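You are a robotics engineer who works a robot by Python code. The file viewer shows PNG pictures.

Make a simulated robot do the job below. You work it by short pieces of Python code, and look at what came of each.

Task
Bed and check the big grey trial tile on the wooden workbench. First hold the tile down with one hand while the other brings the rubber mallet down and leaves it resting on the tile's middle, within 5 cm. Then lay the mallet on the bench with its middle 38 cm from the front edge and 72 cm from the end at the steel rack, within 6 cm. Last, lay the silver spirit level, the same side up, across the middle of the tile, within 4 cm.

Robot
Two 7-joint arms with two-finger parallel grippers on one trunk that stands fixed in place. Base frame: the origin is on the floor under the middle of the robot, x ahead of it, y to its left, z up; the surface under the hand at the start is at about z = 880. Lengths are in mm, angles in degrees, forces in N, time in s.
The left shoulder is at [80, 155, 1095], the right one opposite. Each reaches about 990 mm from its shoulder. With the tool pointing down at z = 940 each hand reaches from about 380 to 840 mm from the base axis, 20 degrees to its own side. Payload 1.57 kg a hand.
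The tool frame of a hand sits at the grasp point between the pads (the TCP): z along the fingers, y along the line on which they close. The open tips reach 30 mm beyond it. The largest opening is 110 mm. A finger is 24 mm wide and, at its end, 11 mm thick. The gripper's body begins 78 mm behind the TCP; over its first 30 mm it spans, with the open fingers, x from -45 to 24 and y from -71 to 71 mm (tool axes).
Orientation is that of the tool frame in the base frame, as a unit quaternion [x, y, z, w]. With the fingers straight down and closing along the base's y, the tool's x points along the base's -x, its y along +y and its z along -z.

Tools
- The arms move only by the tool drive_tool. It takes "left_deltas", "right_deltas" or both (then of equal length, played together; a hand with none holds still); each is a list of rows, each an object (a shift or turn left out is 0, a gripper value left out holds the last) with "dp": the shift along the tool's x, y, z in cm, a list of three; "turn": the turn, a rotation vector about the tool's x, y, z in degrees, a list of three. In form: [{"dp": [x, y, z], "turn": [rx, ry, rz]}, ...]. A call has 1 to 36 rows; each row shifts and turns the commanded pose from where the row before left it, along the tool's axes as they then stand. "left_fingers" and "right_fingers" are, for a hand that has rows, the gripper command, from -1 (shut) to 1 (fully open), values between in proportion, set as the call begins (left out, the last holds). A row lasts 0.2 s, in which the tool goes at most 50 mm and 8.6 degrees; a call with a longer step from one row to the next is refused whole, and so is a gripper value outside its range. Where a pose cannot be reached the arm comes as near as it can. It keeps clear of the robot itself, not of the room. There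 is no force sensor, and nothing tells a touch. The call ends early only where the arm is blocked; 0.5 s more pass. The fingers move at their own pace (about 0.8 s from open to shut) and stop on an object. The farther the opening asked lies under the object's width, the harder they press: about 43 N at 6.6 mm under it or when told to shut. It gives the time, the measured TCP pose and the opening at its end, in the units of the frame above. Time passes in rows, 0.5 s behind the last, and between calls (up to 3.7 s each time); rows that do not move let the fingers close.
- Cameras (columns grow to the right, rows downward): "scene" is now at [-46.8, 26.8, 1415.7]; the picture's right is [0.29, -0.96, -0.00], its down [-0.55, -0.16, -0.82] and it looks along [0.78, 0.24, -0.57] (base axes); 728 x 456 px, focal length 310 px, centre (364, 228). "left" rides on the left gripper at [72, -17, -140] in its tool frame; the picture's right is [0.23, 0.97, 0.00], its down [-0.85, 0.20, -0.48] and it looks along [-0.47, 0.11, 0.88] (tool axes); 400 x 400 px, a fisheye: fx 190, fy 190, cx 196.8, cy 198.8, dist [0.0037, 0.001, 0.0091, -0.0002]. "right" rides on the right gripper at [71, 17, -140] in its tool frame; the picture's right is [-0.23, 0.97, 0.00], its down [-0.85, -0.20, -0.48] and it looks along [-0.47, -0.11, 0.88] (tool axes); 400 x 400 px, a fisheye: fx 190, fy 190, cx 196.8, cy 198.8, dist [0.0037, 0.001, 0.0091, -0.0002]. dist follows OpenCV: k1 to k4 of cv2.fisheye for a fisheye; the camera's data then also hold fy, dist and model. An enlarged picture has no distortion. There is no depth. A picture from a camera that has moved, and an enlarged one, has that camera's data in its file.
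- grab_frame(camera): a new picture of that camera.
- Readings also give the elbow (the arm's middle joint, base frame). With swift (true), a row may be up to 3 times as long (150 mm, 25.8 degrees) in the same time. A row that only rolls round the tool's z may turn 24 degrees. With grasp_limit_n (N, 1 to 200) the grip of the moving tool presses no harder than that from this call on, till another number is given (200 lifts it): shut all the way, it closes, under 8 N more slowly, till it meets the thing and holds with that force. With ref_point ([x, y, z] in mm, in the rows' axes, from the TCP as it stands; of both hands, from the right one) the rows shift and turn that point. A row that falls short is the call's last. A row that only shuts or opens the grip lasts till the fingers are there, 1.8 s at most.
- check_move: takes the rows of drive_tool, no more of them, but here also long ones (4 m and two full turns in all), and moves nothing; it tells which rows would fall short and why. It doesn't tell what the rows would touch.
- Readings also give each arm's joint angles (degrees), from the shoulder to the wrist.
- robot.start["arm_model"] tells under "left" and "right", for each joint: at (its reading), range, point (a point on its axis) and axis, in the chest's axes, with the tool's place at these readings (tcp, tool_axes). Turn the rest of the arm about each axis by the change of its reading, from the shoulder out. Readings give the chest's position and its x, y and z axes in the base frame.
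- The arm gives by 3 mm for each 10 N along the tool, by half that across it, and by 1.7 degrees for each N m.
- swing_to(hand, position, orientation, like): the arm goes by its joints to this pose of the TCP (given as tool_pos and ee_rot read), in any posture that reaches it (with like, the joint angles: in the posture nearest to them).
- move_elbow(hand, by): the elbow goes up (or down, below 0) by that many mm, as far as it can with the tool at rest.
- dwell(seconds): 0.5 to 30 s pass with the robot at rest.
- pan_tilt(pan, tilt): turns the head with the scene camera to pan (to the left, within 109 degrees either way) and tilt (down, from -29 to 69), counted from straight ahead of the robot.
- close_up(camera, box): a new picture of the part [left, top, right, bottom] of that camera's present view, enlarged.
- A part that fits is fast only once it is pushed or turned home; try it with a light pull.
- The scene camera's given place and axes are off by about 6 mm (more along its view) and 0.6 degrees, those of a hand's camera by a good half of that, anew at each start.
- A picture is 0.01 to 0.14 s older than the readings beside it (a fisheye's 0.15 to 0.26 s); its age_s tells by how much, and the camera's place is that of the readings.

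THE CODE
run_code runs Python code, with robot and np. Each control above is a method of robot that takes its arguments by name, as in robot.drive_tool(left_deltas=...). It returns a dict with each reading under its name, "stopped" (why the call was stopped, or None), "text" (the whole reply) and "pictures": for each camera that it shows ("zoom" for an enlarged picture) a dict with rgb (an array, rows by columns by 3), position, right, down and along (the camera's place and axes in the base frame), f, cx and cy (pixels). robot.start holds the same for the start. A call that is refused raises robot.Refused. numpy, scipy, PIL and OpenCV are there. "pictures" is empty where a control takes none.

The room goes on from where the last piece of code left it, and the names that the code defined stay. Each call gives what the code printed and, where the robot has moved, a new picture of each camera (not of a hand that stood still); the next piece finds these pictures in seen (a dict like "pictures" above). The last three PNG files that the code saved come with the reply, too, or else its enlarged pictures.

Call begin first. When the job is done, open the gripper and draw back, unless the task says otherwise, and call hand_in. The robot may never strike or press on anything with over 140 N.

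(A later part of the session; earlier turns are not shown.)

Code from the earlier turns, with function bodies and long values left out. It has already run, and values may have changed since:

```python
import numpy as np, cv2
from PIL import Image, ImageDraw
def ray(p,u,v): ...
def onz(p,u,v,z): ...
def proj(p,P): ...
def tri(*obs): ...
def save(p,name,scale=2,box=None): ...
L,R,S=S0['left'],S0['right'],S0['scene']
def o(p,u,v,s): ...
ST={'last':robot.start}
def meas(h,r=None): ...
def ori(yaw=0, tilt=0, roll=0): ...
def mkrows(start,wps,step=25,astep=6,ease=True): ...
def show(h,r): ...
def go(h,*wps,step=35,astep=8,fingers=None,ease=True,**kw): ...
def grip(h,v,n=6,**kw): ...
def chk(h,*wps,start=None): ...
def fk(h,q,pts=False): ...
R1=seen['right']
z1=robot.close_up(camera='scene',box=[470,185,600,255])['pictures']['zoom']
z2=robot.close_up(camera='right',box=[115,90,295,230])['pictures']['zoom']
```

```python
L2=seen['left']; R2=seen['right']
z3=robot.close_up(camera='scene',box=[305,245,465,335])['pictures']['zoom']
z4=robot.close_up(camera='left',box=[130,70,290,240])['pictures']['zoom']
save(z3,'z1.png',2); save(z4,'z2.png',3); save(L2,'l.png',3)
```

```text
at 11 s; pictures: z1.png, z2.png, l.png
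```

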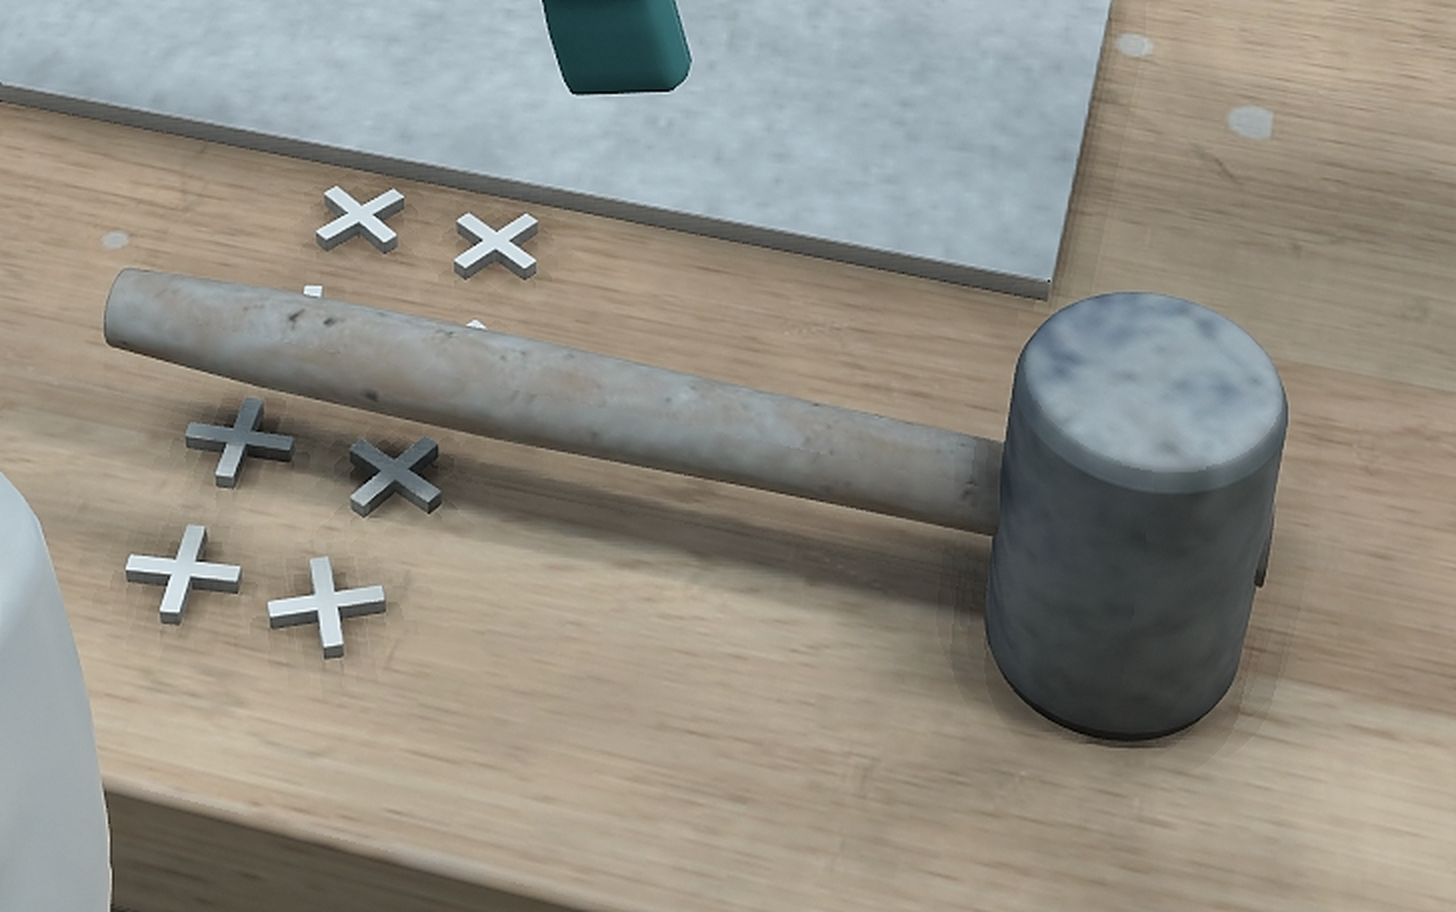

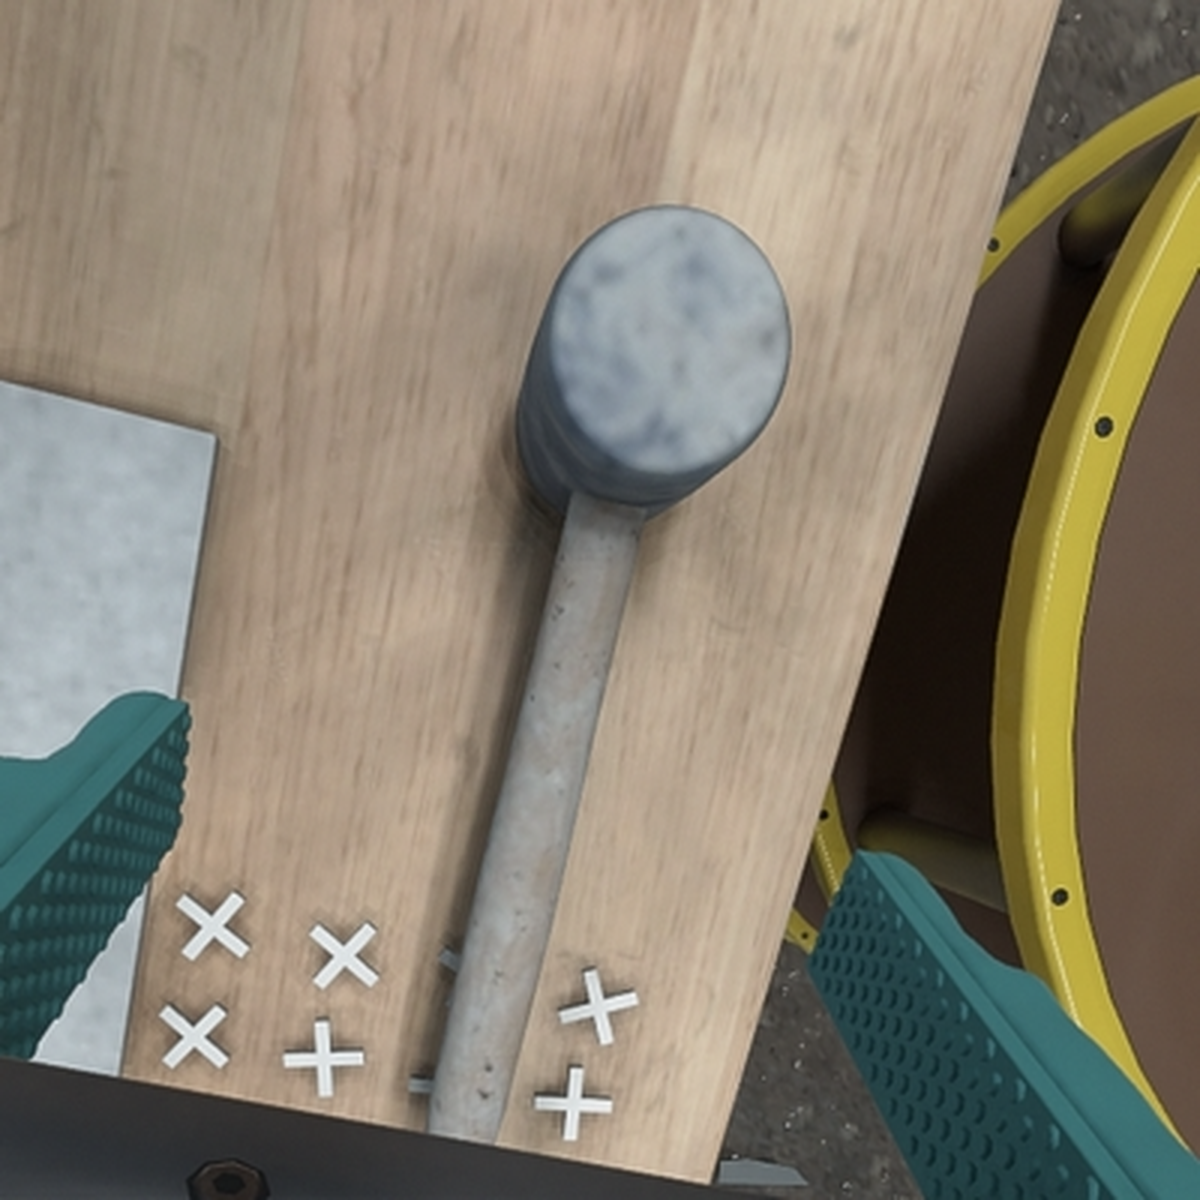

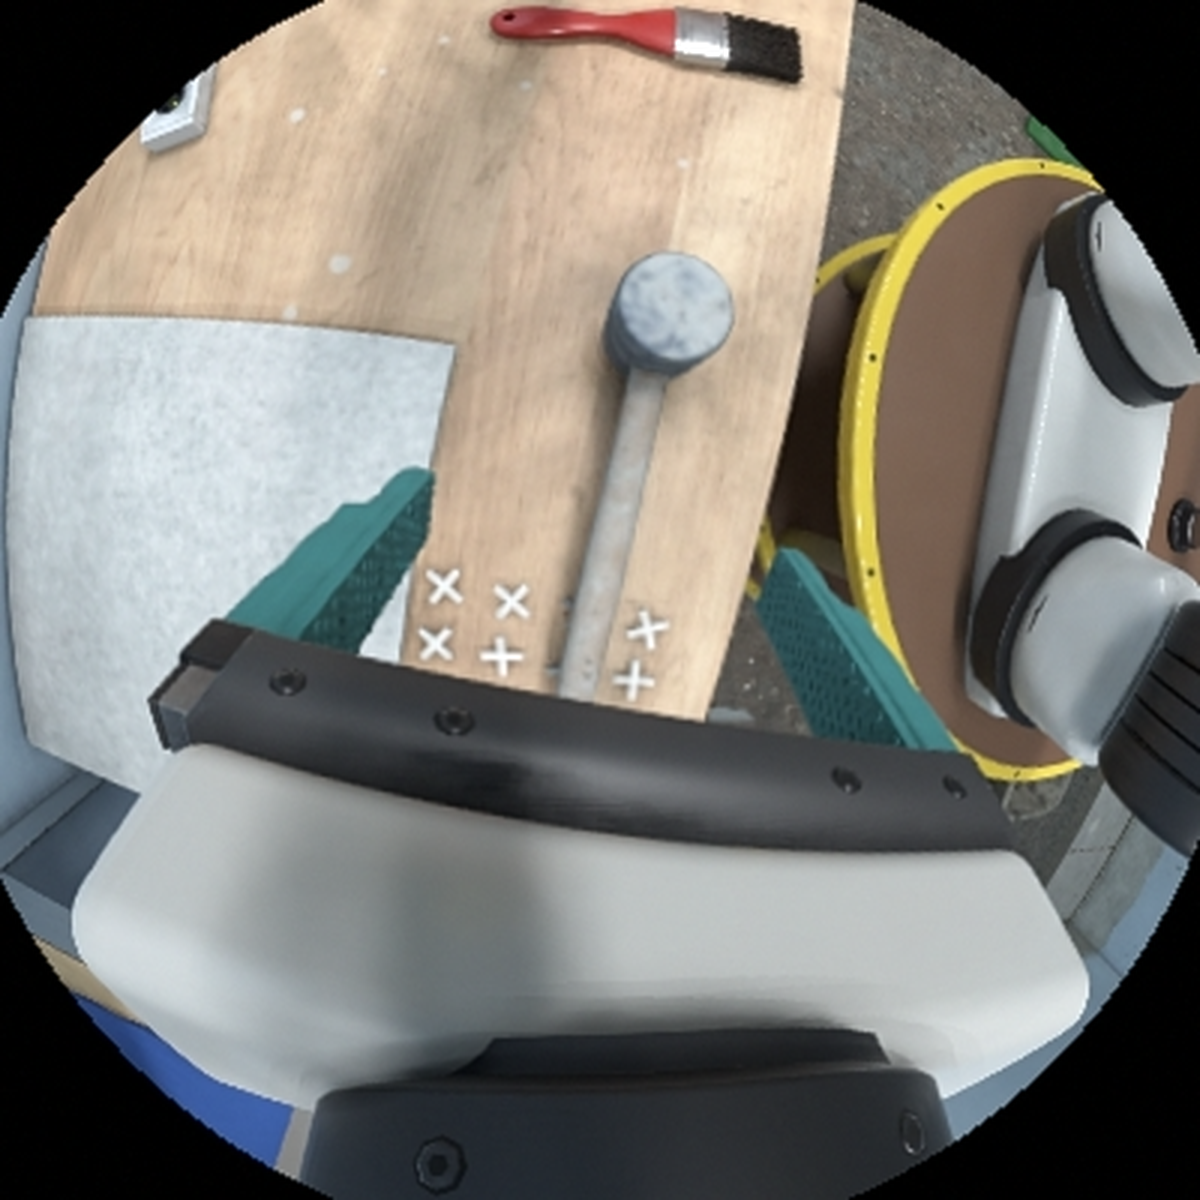

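```python
print('top',tri(o(z4,670,340,3),o(z3,1155,382,2)),tri(o(z4,670,340,3),o(L,268,110,3)),tri(o(z4,670,340,3),o(R,1034,283,3)))
print('tileFR',tri(o(z4,216,436,3),o(z3,1050,281,2)),tri(o(z4,216,436,3),o(L,329,282,3)),tri(o(z4,216,436,3),o(R,996,434,3)))
print('sp a',tri(o(z4,213,926,3),o(z3,497,238,2)),tri(o(z4,213,926,3),o(L,526,276,3)))
print('sp c',tri(o(z4,598,1007,3),o(z3,326,600,2)),tri(o(z4,598,1007,3),o(L,571,103,3)))
for z in (920,925):
  for (u1,u2,v) in [(566,642,520),(520,597,700),(476,556,900),(432,502,1120)]:
    a=onz(z4,*o(z4,u1,v,3)[1:],z);b=onz(z4,*o(z4,u2,v,3)[1:],z);print(z,(a+b)/2,abs(a[0]-b[0]))
def onx(p,u,v,x):
    oo,d=ray(p,u,v); return oo+d*(x-oo[0])/d[0]
for (u,v) in [(115,308),(500,380),(995,487),(1155,382)]:
    print(onx(z3,*o(z3,u,v,2)[1:],428))
print('head dia',onz(z4,*o(z4,551,340,3)[1:],963),onz(z4,*o(z4,791,340,3)[1:],963))
for nm,(p,u,v),z in [('BR',o(L2,26,318,3),889),('BL',o(L2,29,744,3),889),('FR',o(L2,455,345,3),889),('front',o(z4,1060,2,3),880),('front',o(z4,716,1182,3),880)]:
    print(nm,onz(p,u,v,z))
```

```text
top (array([423.1,  26.1, 966.7]), [1.5, 1.5]) (array([420.2,  20.8, 946.3]), [0.3, 0.3]) (array([427.3,  29.3, 973.3]), [3.6, 3.6])
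tileFR (array([542.3,  58.4, 882.5]), [2.0, 2.0]) (array([542.5,  59.8, 875.8]), [0.8, 0.8]) (array([543.1,  61. , 889.1]), [2.7, 2.7])
sp a (array([517.3, 211.1, 882.3]), [3.2, 3.2]) (array([517.4, 215.2, 879.7]), [0.2, 0.2])
sp c (array([379.7, 211.5, 883.7]), [3.1, 3.1]) (array([377.7, 216. , 879.7]), [0.7, 0.7])
920 [422.4  62.2 920. ] 21.470589609124204
920 [423.2 114.3 920. ] 22.566460970734227
920 [421.5 176.4 920. ] 24.48375833174572
920 [420.3 251.4 920. ] 22.514172117970247
925 [423.1  63.1 925. ] 21.139967656412125
925 [423.8 114.3 925. ] 22.218963881563695
925 [422.2 175.4 925. ] 24.106737107049923
925 [421.  249.4 925. ] 22.1674802159381
[428.  282.  915.9]
[428.  179.  919.6]
[428.   56.7 919.3]
[428.   24.7 962.8]
head dia [450.3  33.3 963. ] [393.4  19.2 963. ]
BR [942.7  63.9 889. ]
BL [941.3 466.6 889. ]
FR [541.4  60.2 889. ]
front [ 320.7 -116.5  880. ]
front [317.  273.6 880. ]
at 11 s; pictures: none, as the robot has not moved
```

```python
G=ori(90,18)
chk('left',([423,88,922],G),([423,88,1030],G),([741,307,1030],G),([741,307,931],G),([741,210,931],G),([741,210,1030],G),([702,-283,1010],G),([702,-283,922],G))
chk('right',([590,110,1000],ori(0,0)),([590,110,915],ori(0,0)))
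r=go('left',([424,100,1000],G),fingers=0.3)
r=go('left',([424,92,955],G),step=20)
z5=robot.close_up(camera='scene',box=[320,200,480,335])['pictures']['zoom']
```

```text
every row is in reach
every row is in reach
left pos [ 424.5   99.5 1000.8] err [ 0.5 -0.5  0.8] ang 0.4 w 72.1 q [-5.2, 7.7, -5.0, 133.1, 14.4, 40.1, 79.4] elbow [171.8, 210.1, 1471.7] t 12.6 stopped None
left pos [421.1  90.7 954.2] err [-2.9 -1.3 -0.8] ang 0.4 w 72.1 q [-4.3, 13.6, -3.8, 136.0, 18.3, 31.6, 75.1] elbow [211.3, 206.2, 1462.7] t 13.7 stopped None
at 14 s; pictures: scene, left, 025_zoom.png
```

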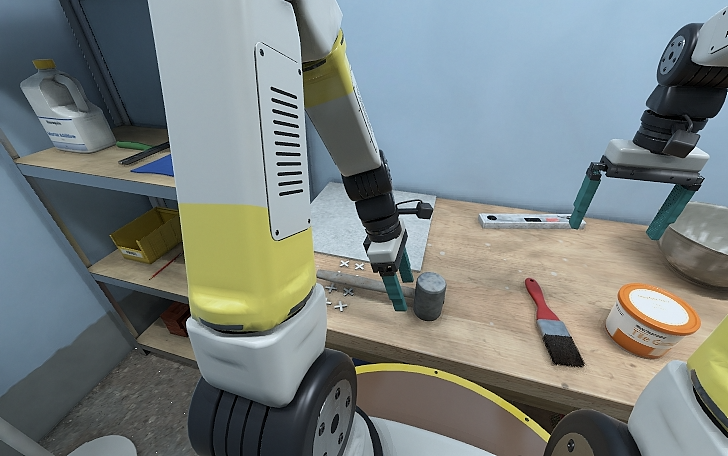

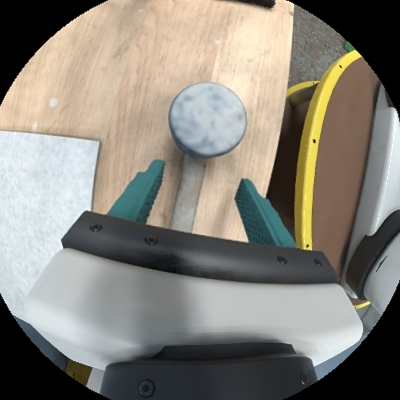

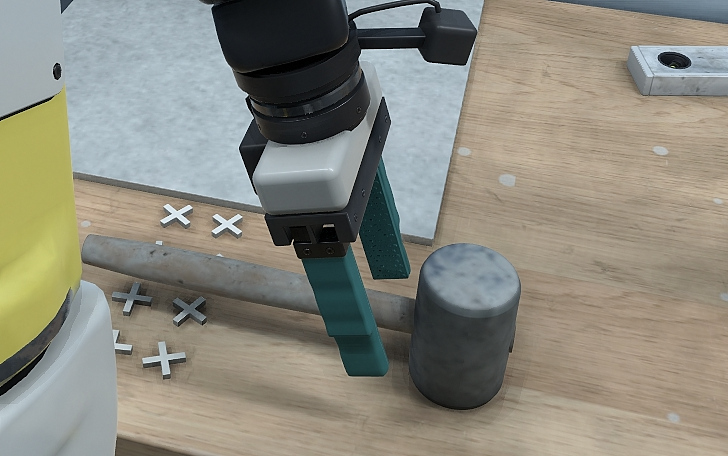

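```python
L3=seen['left']
print(onz(L3,193.5,160,921),onz(L3,183,228,921),onz(L3,208,118,965))
r=go('left',([425,87,923],G),step=15)
z5=robot.close_up(camera='scene',box=[350,235,470,335])['pictures']['zoom']
z6=robot.close_up(camera='left',box=[120,80,280,250])['pictures']['zoom']
```

```text
[427.5  62.  921. ] [423.  132.5 921. ] [426.3  28.7 965. ]
left pos [423.2  86.1 922.7] err [-1.8 -0.9 -0.3] ang 0.4 w 72.1 q [-2.8, 18.4, -2.2, 136.9, 21.4, 26.2, 71.4] elbow [241.2, 204.5, 1452.7] t 14.9 stopped None
at 15 s; pictures: scene, left, 028_zoom.png, 029_zoom.png
```

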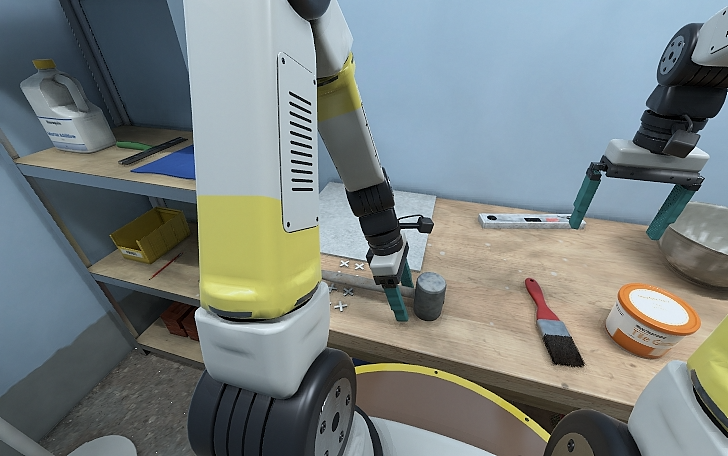

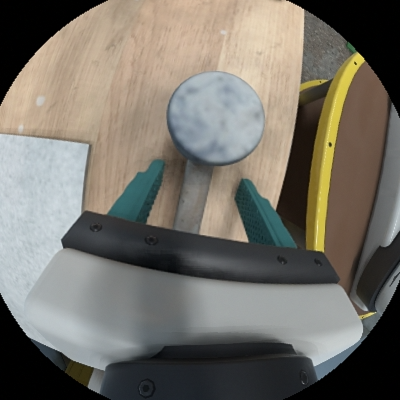

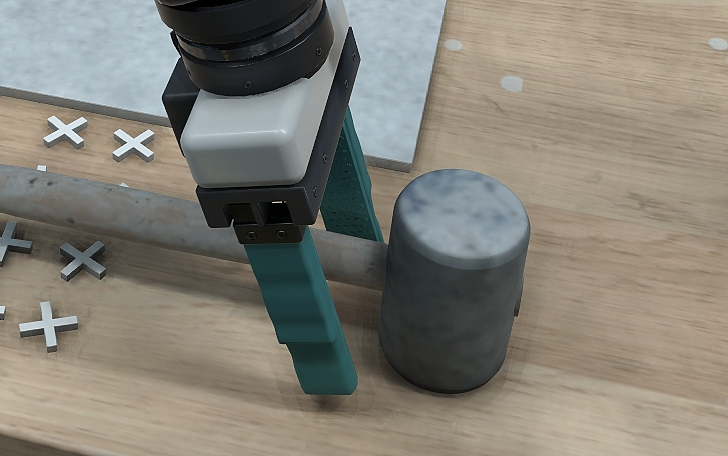

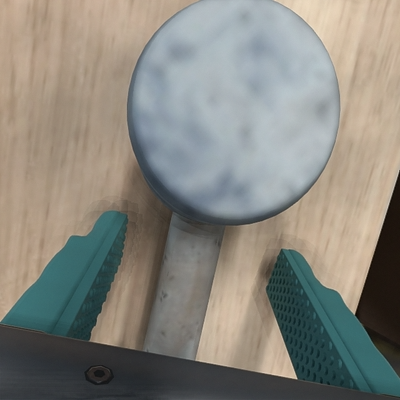

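```python
r=go('left',([426,87,923],G),step=15)
r=grip('left',-1,n=8)
PG=meas('left')
La=robot.grab_frame(camera='left')['pictures']['left']
r=go('left',([426,87,960],G),step=12)
z5=robot.close_up(camera='scene',box=[305,215,470,335])['pictures']['zoom']
Lb=robot.grab_frame(camera='left')['pictures']['left']
Image.fromarray(np.hstack([La['rgb'][50:260,110:300],Lb['rgb'][50:260,110:300]])).resize((1140,630),Image.LANCZOS).save('cmp.png')
save(z5,'z1.png',1)
```

```text
left pos [423.1  86.1 922.8] err [-2.9 -0.9 -0.2] ang 0.4 w 72.1 q [-2.8, 18.4, -2.2, 136.9, 21.4, 26.2, 71.4] elbow [241.2, 204.5, 1452.7] t 15.1 stopped None
left pos [425.3  85.6 922. ] err [-0.7 -1.4 -1. ] ang 0.4 w 21.0 q [-2.5, 18.5, -2.1, 136.7, 21.8, 26.3, 71.1] elbow [241.2, 207.0, 1452.0] t 17.7 stopped None
left pos [423.3  86.3 959.2] err [-2.7 -0.7 -0.8] ang 0.3 w 21.0 q [-5.3, 13.1, -4.0, 135.5, 18.0, 32.5, 76.2] elbow [206.8, 208.1, 1465.5] t 19.0 stopped None
at 19 s; pictures: scene, left, cmp.png, z1.png
```

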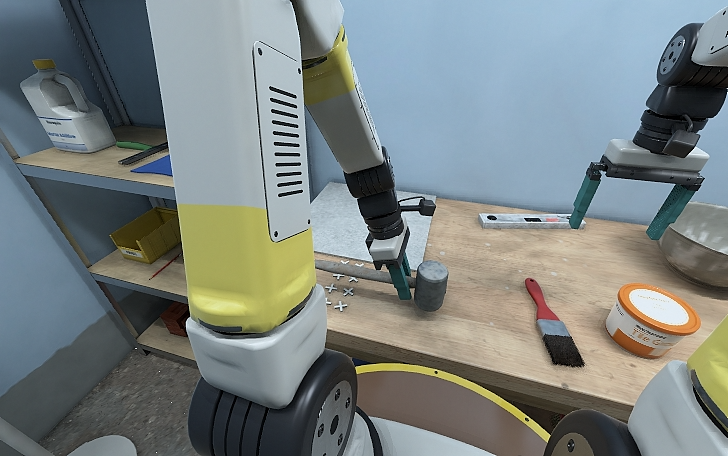

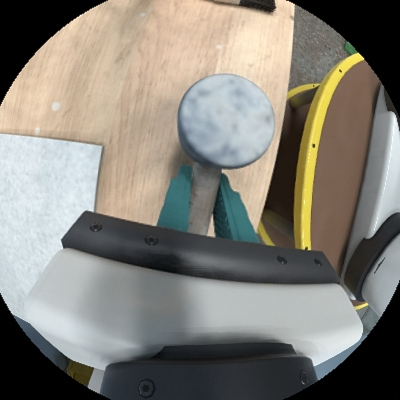

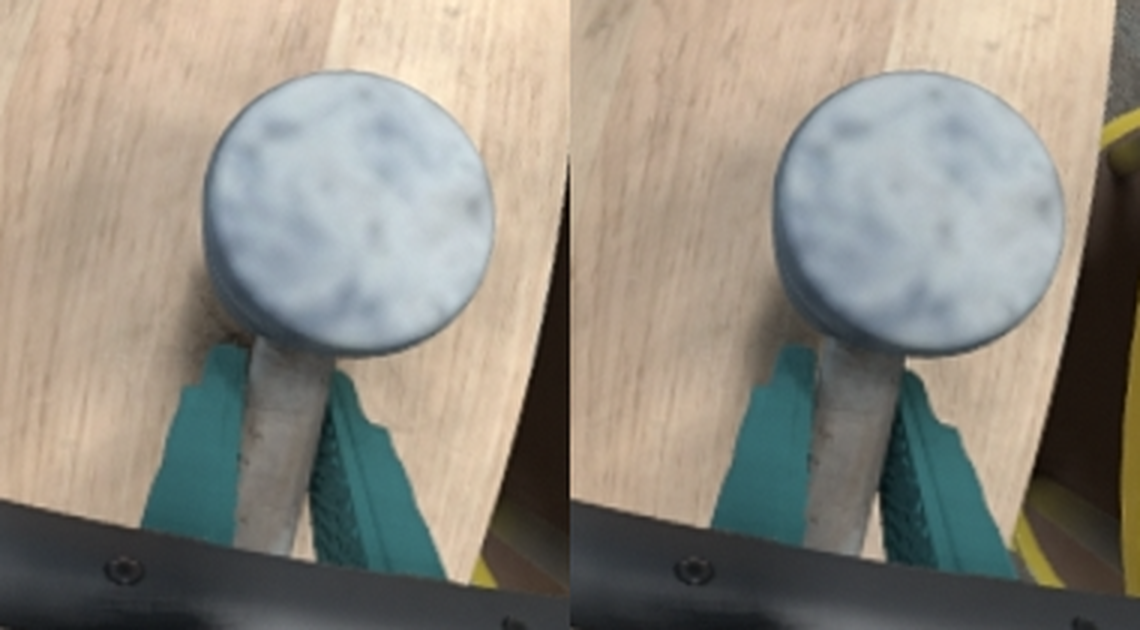

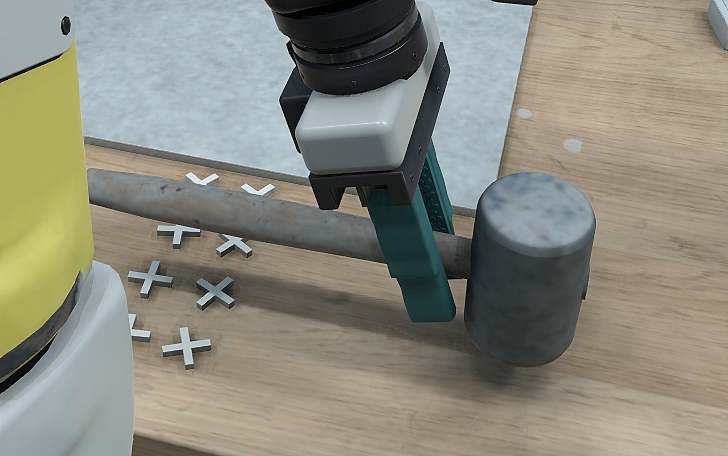

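```python
for z in (900,950,1000,1050,1100):
    print(z,'L corner',onz(L,*o(L,1008,505,3)[1:],z),'L edge',onz(L,*o(L,915,725,3)[1:],z),'S front',onz(S,*o(S,385,378,2)[1:],z),onz(S,*o(S,35,322,2)[1:],z),'S back corner',onz(S,303,143,z))
for z in (700,880,1000,1100,1200):
    print(z,onz(L,*o(L,830,400,3)[1:],z),onz(L,*o(L,1000,480,3)[1:],z),onz(L,*o(L,1190,560,3)[1:],z))
r=go('left',([440,87,1030],G),step=25)
zz=robot.close_up(camera='scene',box=[180,60,380,280])
```

```text
900 L corner [572.1 671.8 900. ] L edge [828.4 702.9 900. ] S front [715.6 891.1 900. ] [ 712.4 1779.3  900. ] S back corner [1250.7  719.8  900. ]
950 L corner [567.7 623.  950. ] L edge [793.  650.4 950. ] S front [641.7 807.3 950. ] [ 638.8 1609.3  950. ] S back corner [1124.9  652.6  950. ]
1000 L corner [ 563.3  574.2 1000. ] L edge [ 757.7  597.8 1000. ] S front [ 567.7  723.5 1000. ] [ 565.2 1439.4 1000. ] S back corner [ 999.1  585.4 1000. ]
1050 L corner [ 558.9  525.5 1050. ] L edge [ 722.4  545.3 1050. ] S front [ 493.8  639.7 1050. ] [ 491.6 1269.5 1050. ] S back corner [ 873.3  518.2 1050. ]
1100 L corner [ 554.4  476.7 1100. ] L edge [ 687.1  492.8 1100. ] S front [ 419.9  555.9 1100. ] [ 418.  1099.6 1100. ] S back corner [ 747.5  451.  1100. ]
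700 [551.9 548.9 700. ] [562.8 833.5 700. ] [ 527.6 1414.6  700. ]
880 [547.1 466.5 880. ] [554.8 667.7 880. ] [ 529.9 1078.6  880. ]
1000 [ 543.9  411.5 1000. ] [ 549.5  557.2 1000. ] [ 531.5  854.6 1000. ]
1100 [ 541.2  365.7 1100. ] [ 545.   465.1 1100. ] [ 532.8  667.9 1100. ]
1200 [ 538.6  319.9 1200. ] [ 540.6  373.  1200. ] [ 534.   481.2 1200. ]
left pos [ 436.8   86.2 1030.5] err [-3.2 -0.8  0.5] ang 0.2 w 21.0 q [-7.7, 6.3, -4.8, 128.8, 13.3, 45.1, 83.7] elbow [160.4, 208.2, 1479.6] t 20.3 stopped None
at 20 s; pictures: scene, left, 039_zoom.png
```

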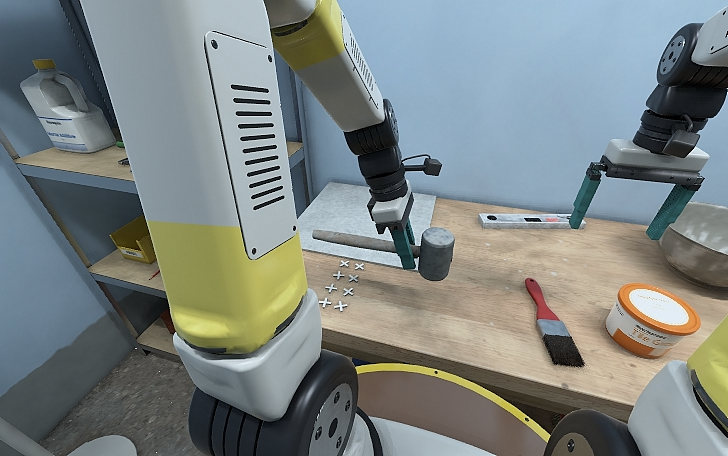

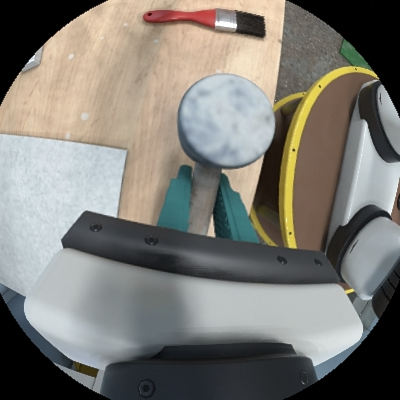

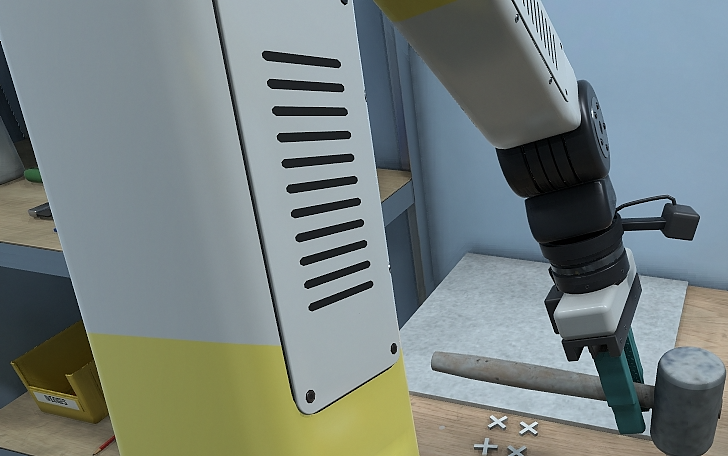

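```python
H=ori(25,-15)
chk('right',([588,108,1000],H),([588,108,912],H))
r=go('left',([742,305,1020],G),step=35)
r=go('right',([560,20,1040],H),([588,108,960],H),step=35,fingers=-1)
zz=robot.close_up(camera='scene',box=[280,130,480,300])
```

```text
right hand would fall short: row 2 (row 2: the arm would meet the other arm; short by 16.0 mm and 0.0 degrees; no clear posture reaches the last pose from here; it does with the tool turned by [-14.0, 5.0, -3.0] degrees about the base axes)
left pos [ 739.9  304.2 1020.5] err [-2.1 -0.8  0.5] ang 0.2 w 21.0 q [12.9, 52.5, -9.6, 46.9, 16.1, 84.1, 69.0] elbow [404.0, 264.0, 1288.3] t 24.4 stopped None
right pos [588.4 107.  959.6] err [ 0.4 -1.  -0.4] ang 0.4 w 0.0 q [-25.0, 34.5, 5.6, 104.9, -24.1, 31.9, 23.0] elbow [307.6, -95.4, 1410.2] t 29.2 stopped None
at 29 s; pictures: scene, right, left, 044_zoom.png
```

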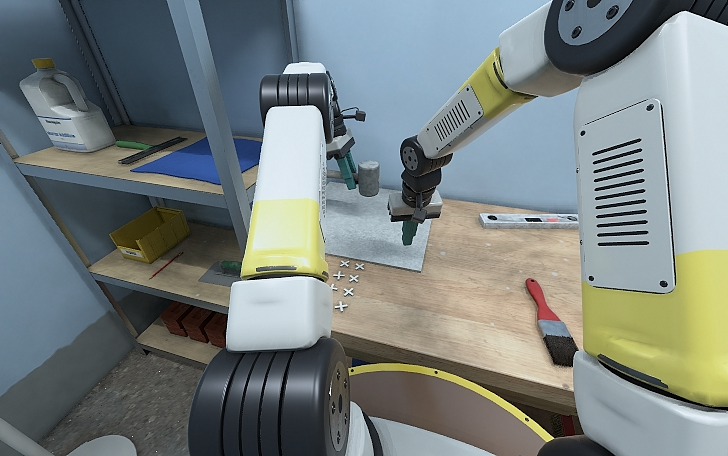

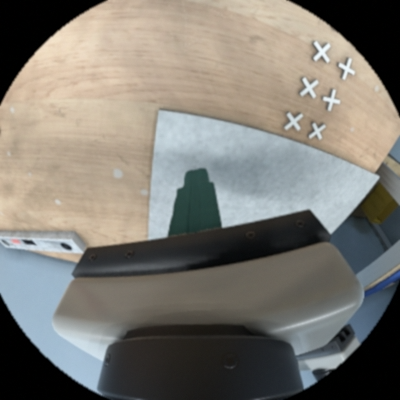

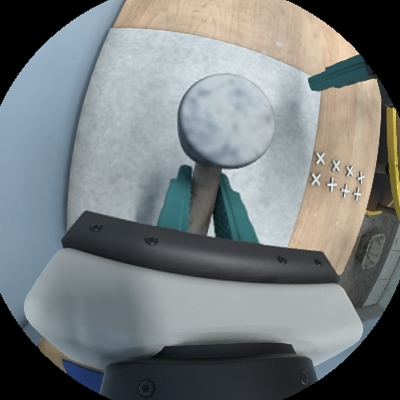

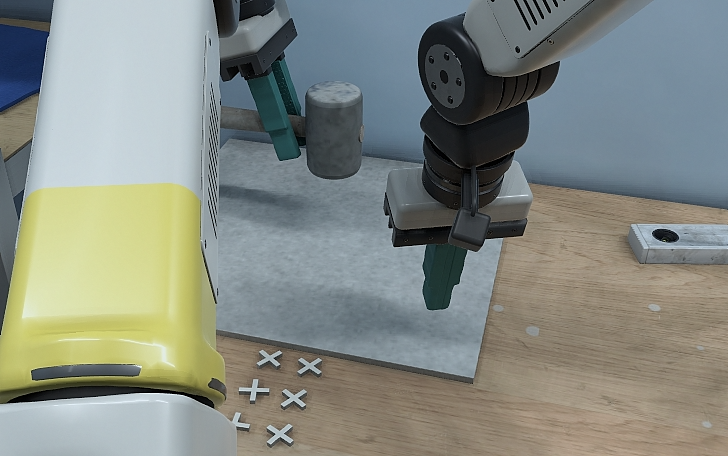

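```python
r=go('right',([590,110,930],H),step=15)
for z in (926,923,920,917,914,911):
    r=go('right',([590,110,z],H),step=5)
    if meas('right')[0][2]-z>4.5: break
zz=robot.close_up(camera='scene',box=[350,190,460,285])
```

```text
right pos [589.4 108.8 930. ] err [-0.6 -1.2  0. ] ang 0.4 w 0.0 q [-25.8, 37.6, 4.1, 105.3, -25.2, 28.4, 24.2] elbow [325.7, -82.0, 1397.2] t 30.4 stopped None
right pos [589.9 110.3 926.1] err [-0.1  0.3  0.1] ang 0.4 w 0.0 q [-25.9, 38.0, 3.9, 105.2, -25.3, 28.0, 24.4] elbow [321.4, -82.5, 1395.2] t 31.0 stopped None
right pos [590.5 110.1 924.7] err [0.5 0.1 1.7] ang 0.4 w 0.0 q [-25.9, 38.2, 3.8, 105.4, -25.4, 27.6, 24.4] elbow [323.3, -82.4, 1395.3] t 31.6 stopped None
right pos [590.7 110.5 921.4] err [0.7 0.5 1.4] ang 0.3 w 0.0 q [-26.0, 38.5, 3.6, 105.5, -25.5, 27.1, 24.6] elbow [325.7, -79.3, 1396.0] t 32.3 stopped None
right pos [590.8 109.5 920. ] err [ 0.8 -0.5  3. ] ang 0.3 w 0.0 q [-26.1, 38.7, 3.5, 105.5, -25.6, 27.0, 24.7] elbow [326.5, -77.9, 1394.7] t 32.7 stopped None
right pos [590.9 109.6 920. ] err [ 0.9 -0.4  6. ] ang 0.4 w 0.0 q [-26.1, 38.8, 3.5, 105.4, -25.6, 27.1, 24.7] elbow [326.5, -77.9, 1394.7] t 33.1 stopped None
at 33 s; pictures: scene, right, 052_zoom.png
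```

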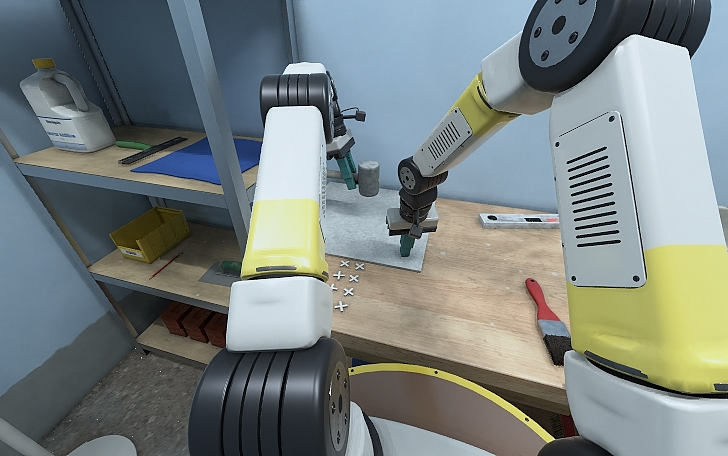

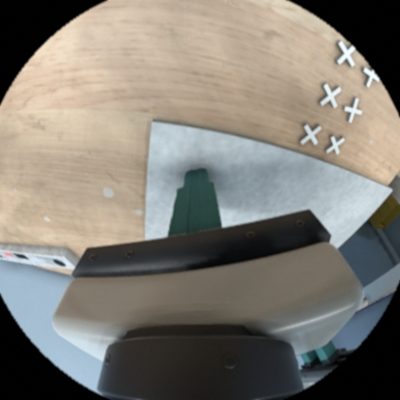

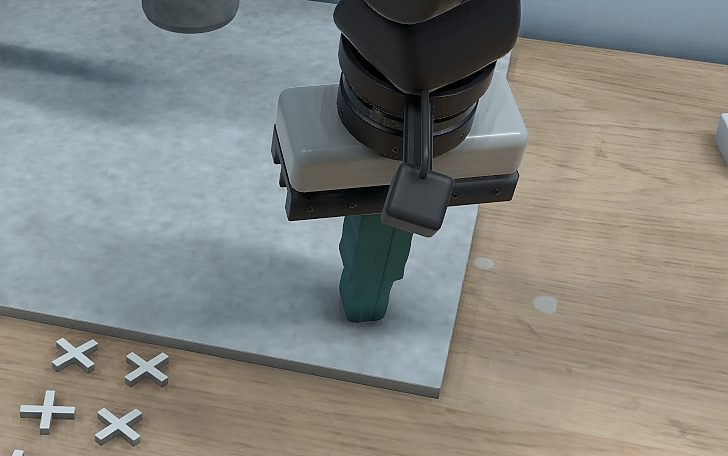

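```python
r=go('left',([744,313,990],G),step=25)
r=go('left',([744,313,938],G),step=20)
for z in (934,931,929,927,925):
    r=go('left',([744,313,z],G),step=5)
    if meas('left')[0][2]-z>2.4: break
show('right',r)
zz=robot.close_up(camera='scene',box=[310,150,440,270])
```

```text
left pos [742.8 313.2 990.4] err [-1.2  0.2  0.4] ang 0.3 w 21.0 q [14.0, 54.7, -9.5, 47.0, 16.3, 81.9, 67.7] elbow [411.5, 274.7, 1275.0] t 34.0 stopped None
left pos [741.6 311.4 938.8] err [-2.4 -1.6  0.8] ang 0.3 w 21.0 q [14.4, 57.0, -9.2, 51.0, 16.7, 75.9, 65.8] elbow [417.8, 275.3, 1260.2] t 35.3 stopped None
left pos [741.3 312.8 934.3] err [-2.7 -0.2  0.3] ang 0.3 w 21.0 q [14.5, 57.3, -9.2, 51.1, 16.7, 75.4, 65.7] elbow [420.1, 274.6, 1259.2] t 35.8 stopped None
left pos [741.2 313.  932.5] err [-2.8  0.   1.5] ang 0.3 w 21.0 q [14.5, 57.4, -9.2, 51.3, 16.7, 75.1, 65.6] elbow [418.9, 278.2, 1255.2] t 36.4 stopped None
left pos [741.1 311.6 931.3] err [-2.9 -1.4  2.3] ang 0.3 w 21.0 q [14.5, 57.4, -9.2, 51.5, 16.8, 75.0, 65.5] elbow [418.9, 278.2, 1255.2] t 36.8 stopped None
left pos [741.3 311.9 931. ] err [-2.7 -1.1  4. ] ang 0.7 w 21.0 q [14.8, 57.8, -9.0, 50.7, 16.9, 75.7, 65.5] elbow [419.6, 278.5, 1254.2] t 37.2 stopped None
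right pos [590.9 109.6 920. ] err [ 0.9 -0.4  6. ] ang 0.4 w 0.0 q [-26.1, 38.8, 3.5, 105.3, -25.6, 27.2, 24.7] elbow [330.3, -77.9, 1390.7] t 37.2 stopped None
at 37 s; pictures: scene, left, 060_zoom.png
```

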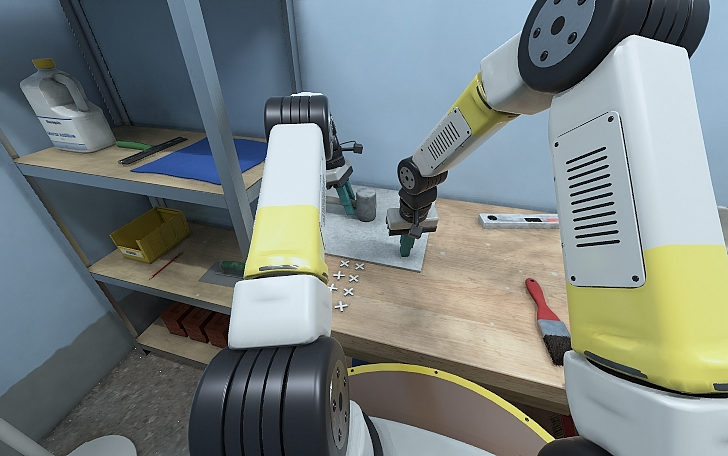

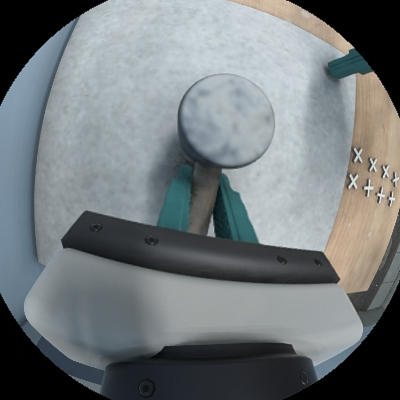

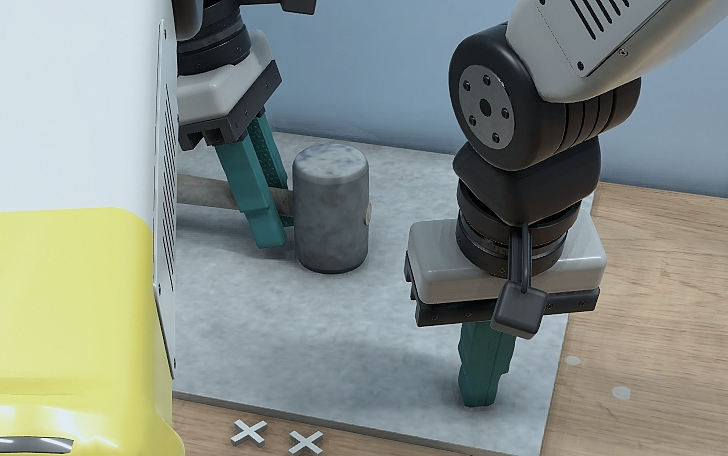

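```python
r=go('left',([744,313,930],G),step=5)
r=grip('left',-0.45,n=4)
r=grip('left',0.3,n=5)
zz=robot.close_up(camera='scene',box=[310,150,440,270])
r=go('left',([744,330,1030],G),step=25)
r=robot.dwell(seconds=3); ST['last']=r; show('right',r)
zz=robot.close_up(camera='scene',box=[310,150,440,270])
```

```text
left pos [741.3 311.9 931.1] err [-2.7 -1.1  1.1] ang 0.4 w 21.0 q [14.7, 57.7, -9.1, 50.9, 16.9, 75.5, 65.6] elbow [419.2, 274.2, 1257.0] t 37.7 stopped None
left pos [742.9 311.6 930.5] err [-1.1 -1.4  0.5] ang 0.3 w 30.0 q [14.6, 57.3, -9.1, 51.7, 16.9, 74.6, 65.4] elbow [413.4, 277.6, 1256.5] t 39.3 stopped None
left pos [742.2 312.4 930.8] err [-1.8 -0.6  0.8] ang 0.3 w 71.3 q [14.6, 57.5, -9.2, 51.3, 16.7, 75.0, 65.5] elbow [417.0, 277.5, 1256.6] t 41.1 stopped None
left pos [ 740.9  329.6 1031.3] err [-3.1 -0.4  1.3] ang 0.3 w 71.3 q [15.2, 54.9, -9.6, 39.7, 16.2, 88.9, 68.4] elbow [407.8, 283.8, 1271.8] t 42.8 stopped None
right pos [590.9 109.7 920. ] err [ 0.9 -0.3  6. ] ang 0.4 w 0.0 q [-26.1, 38.8, 3.5, 105.3, -25.6, 27.2, 24.7] elbow [325.3, -77.6, 1390.1] t 45.8 stopped None
at 46 s; pictures: scene, left, 065_zoom.png, 068_zoom.png
```

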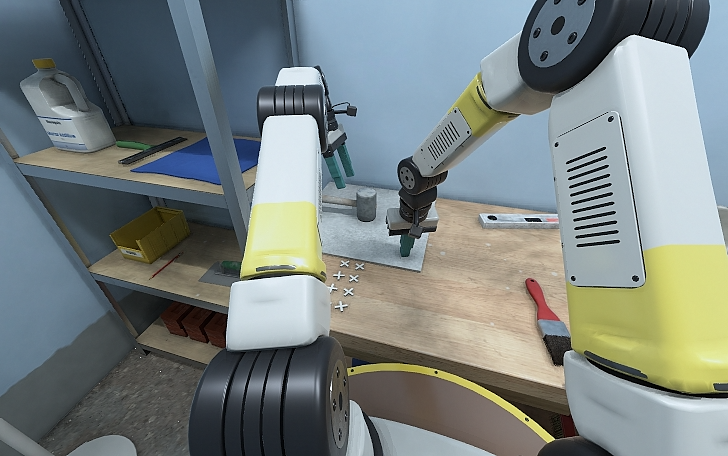

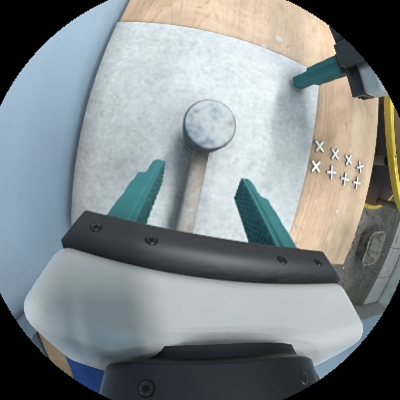

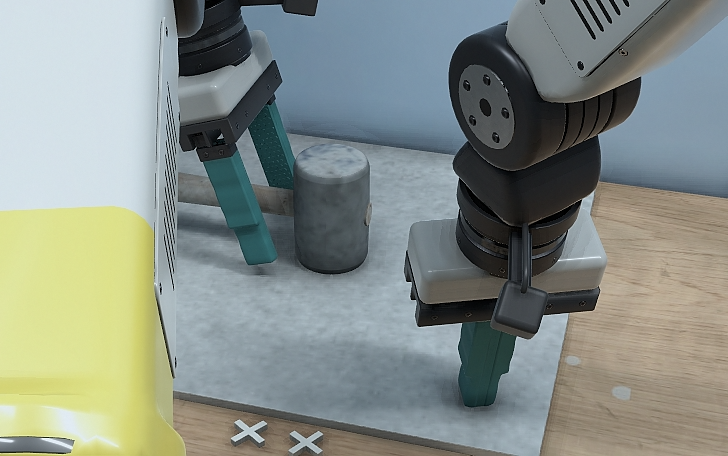

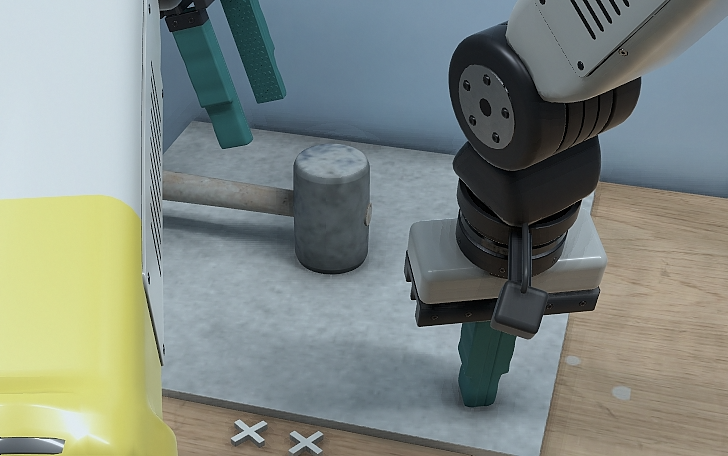

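```python
L4=seen['left']
print('head',onz(L4,209.5,123,974),'handle',onz(L4,198,160,930),onz(L4,187,228,930))
print('tile BR',onz(L4,119,22,888.5))
chk('left',([744,313,931],G),([744,313,990],G),([744,211,990],G),([744,211,928],G))
r=go('left',([743,315,960],G),step=25)
r=go('left',([742,313,931],G),step=15)
zz=robot.close_up(camera='left',box=[120,80,280,250])
```

```text
head [738.6 254.  974. ] handle [738.7 296.7 930. ] [733.  392.7 930. ]
tile BR [939.3  59.4 888.5]
every row is in reach
left pos [741.9 313.2 960.2] err [-1.1 -1.8  0.2] ang 0.1 w 71.3 q [14.3, 55.9, -9.4, 49.7, 16.5, 78.2, 66.4] elbow [412.6, 274.0, 1266.2] t 47.3 stopped None
left pos [740.7 311.8 930.6] err [-1.3 -1.2 -0.4] ang 0.1 w 71.3 q [14.5, 57.3, -9.2, 51.7, 16.7, 74.9, 65.6] elbow [417.7, 277.5, 1256.4] t 48.2 stopped None
at 48 s; pictures: scene, left, 073_zoom.png
```

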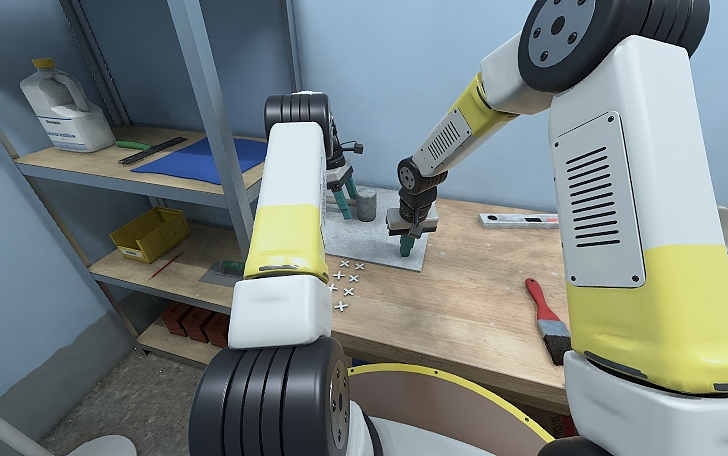

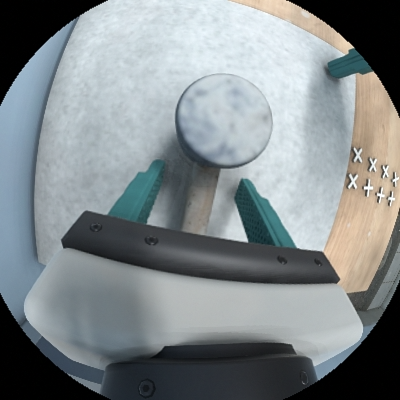

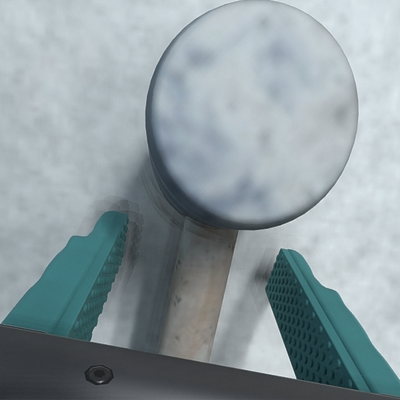

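```python
r=grip('left',-1,n=8)
r=go('left',([742,313,985],G),step=20)
r=go('left',([745,213,985],G),step=25)
r=go('left',([745,213,938],G),step=20)
for z in (933,930,928,926):
    r=go('left',([745,213,z],G),step=5)
    if meas('left')[0][2]-z>2.4: break
show('right',r)
zz=robot.close_up(camera='scene',box=[310,150,450,270])
```

```text
left pos [740.9 311.9 930.2] err [-1.1 -1.1 -0.8] ang 0.5 w 21.6 q [14.5, 57.0, -9.1, 52.4, 16.8, 74.1, 65.4] elbow [415.8, 278.8, 1262.3] t 51.0 stopped None
left pos [740.8 312.4 984.6] err [-1.2 -0.6 -0.4] ang 0.4 w 21.6 q [13.8, 54.2, -9.6, 49.0, 16.2, 80.1, 67.2] elbow [408.3, 274.2, 1278.3] t 52.3 stopped None
left pos [745.  211.  985.9] err [ 0.  -2.   0.9] ang 0.3 w 21.6 q [5.1, 50.8, -9.1, 58.1, 16.6, 73.7, 74.1] elbow [404.4, 224.0, 1304.5] t 54.2 stopped None
left pos [744.1 212.5 936.6] err [-0.9 -0.5 -1.4] ang 0.3 w 21.6 q [5.9, 53.5, -8.8, 60.8, 17.1, 68.5, 72.2] elbow [417.3, 225.5, 1289.1] t 55.4 stopped None
left pos [743.4 213.5 934.4] err [-1.6  0.5  1.4] ang 0.3 w 21.6 q [6.0, 53.7, -8.8, 61.2, 17.2, 68.0, 72.0] elbow [416.1, 228.1, 1288.5] t 56.1 stopped None
left pos [743.  211.4 931.3] err [-2.  -1.6  1.3] ang 0.3 w 21.6 q [6.0, 53.8, -8.7, 61.6, 17.2, 67.6, 71.8] elbow [416.1, 228.1, 1288.5] t 56.6 stopped None
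left pos [743.  211.6 931.2] err [-2.  -1.4  3.2] ang 0.3 w 21.6 q [6.2, 53.9, -8.6, 61.5, 17.4, 67.6, 71.7] elbow [415.8, 227.8, 1283.8] t 56.9 stopped None
right pos [590.9 109.7 920. ] err [ 0.9 -0.3  6. ] ang 0.4 w 0.0 q [-26.1, 38.8, 3.5, 105.3, -25.6, 27.1, 24.7] elbow [325.2, -79.8, 1393.3] t 56.9 stopped None
at 57 s; pictures: scene, left, 082_zoom.png
```

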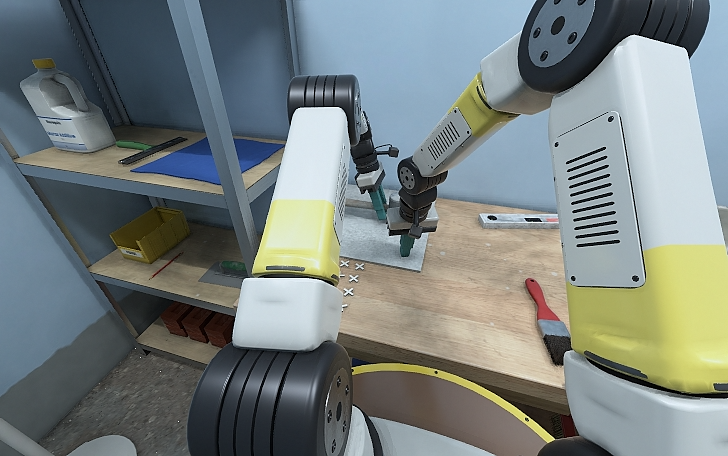

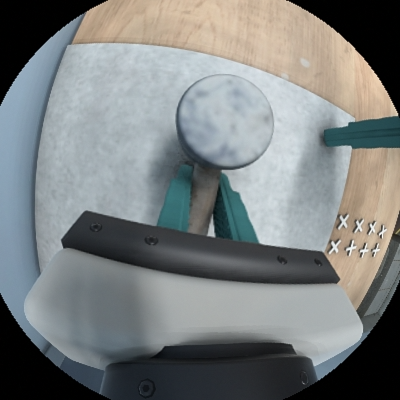

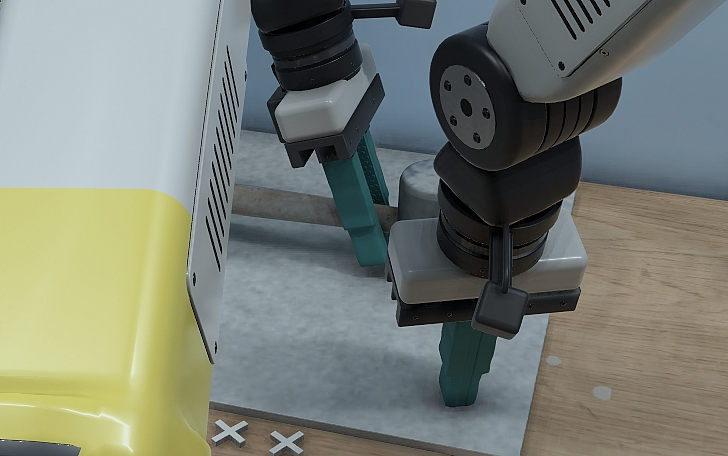

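```python
r=go('left',([745,213,930],G),step=5)
r=grip('left',-0.45,n=4)
r=grip('left',0.3,n=5)
r=go('left',([744,270,1060],G),step=25)
r=robot.dwell(seconds=3); ST['last']=r; show('right',r)
zz=robot.close_up(camera='scene',box=[310,150,450,270])
```

```text
left pos [743.1 211.6 931.2] err [-1.9 -1.4  1.2] ang 0.3 w 21.6 q [6.2, 53.9, -8.6, 61.4, 17.3, 67.7, 71.7] elbow [415.8, 227.8, 1283.8] t 57.3 stopped None
left pos [743.2 211.7 931.5] err [-1.8 -1.3  1.5] ang 0.1 w 30.0 q [5.9, 53.8, -8.8, 61.6, 17.1, 67.5, 71.8] elbow [417.7, 224.3, 1287.2] t 58.7 stopped None
left pos [742.9 211.4 931.8] err [-2.1 -1.6  1.8] ang 0.2 w 71.2 q [5.9, 53.8, -8.8, 61.5, 17.1, 67.7, 71.8] elbow [417.3, 227.0, 1284.8] t 60.5 stopped None
left pos [ 742.2  269.5 1059. ] err [-1.8 -0.5 -1. ] ang 0.2 w 71.2 q [9.6, 50.7, -9.8, 45.0, 16.1, 87.3, 73.0] elbow [402.3, 253.3, 1301.8] t 62.8 stopped None
right pos [591.  109.7 920. ] err [ 1.  -0.3  6. ] ang 0.4 w 0.0 q [-26.1, 38.8, 3.5, 105.3, -25.6, 27.2, 24.7] elbow [326.9, -79.9, 1392.5] t 65.8 stopped None
at 66 s; pictures: scene, left, 089_zoom.png
```

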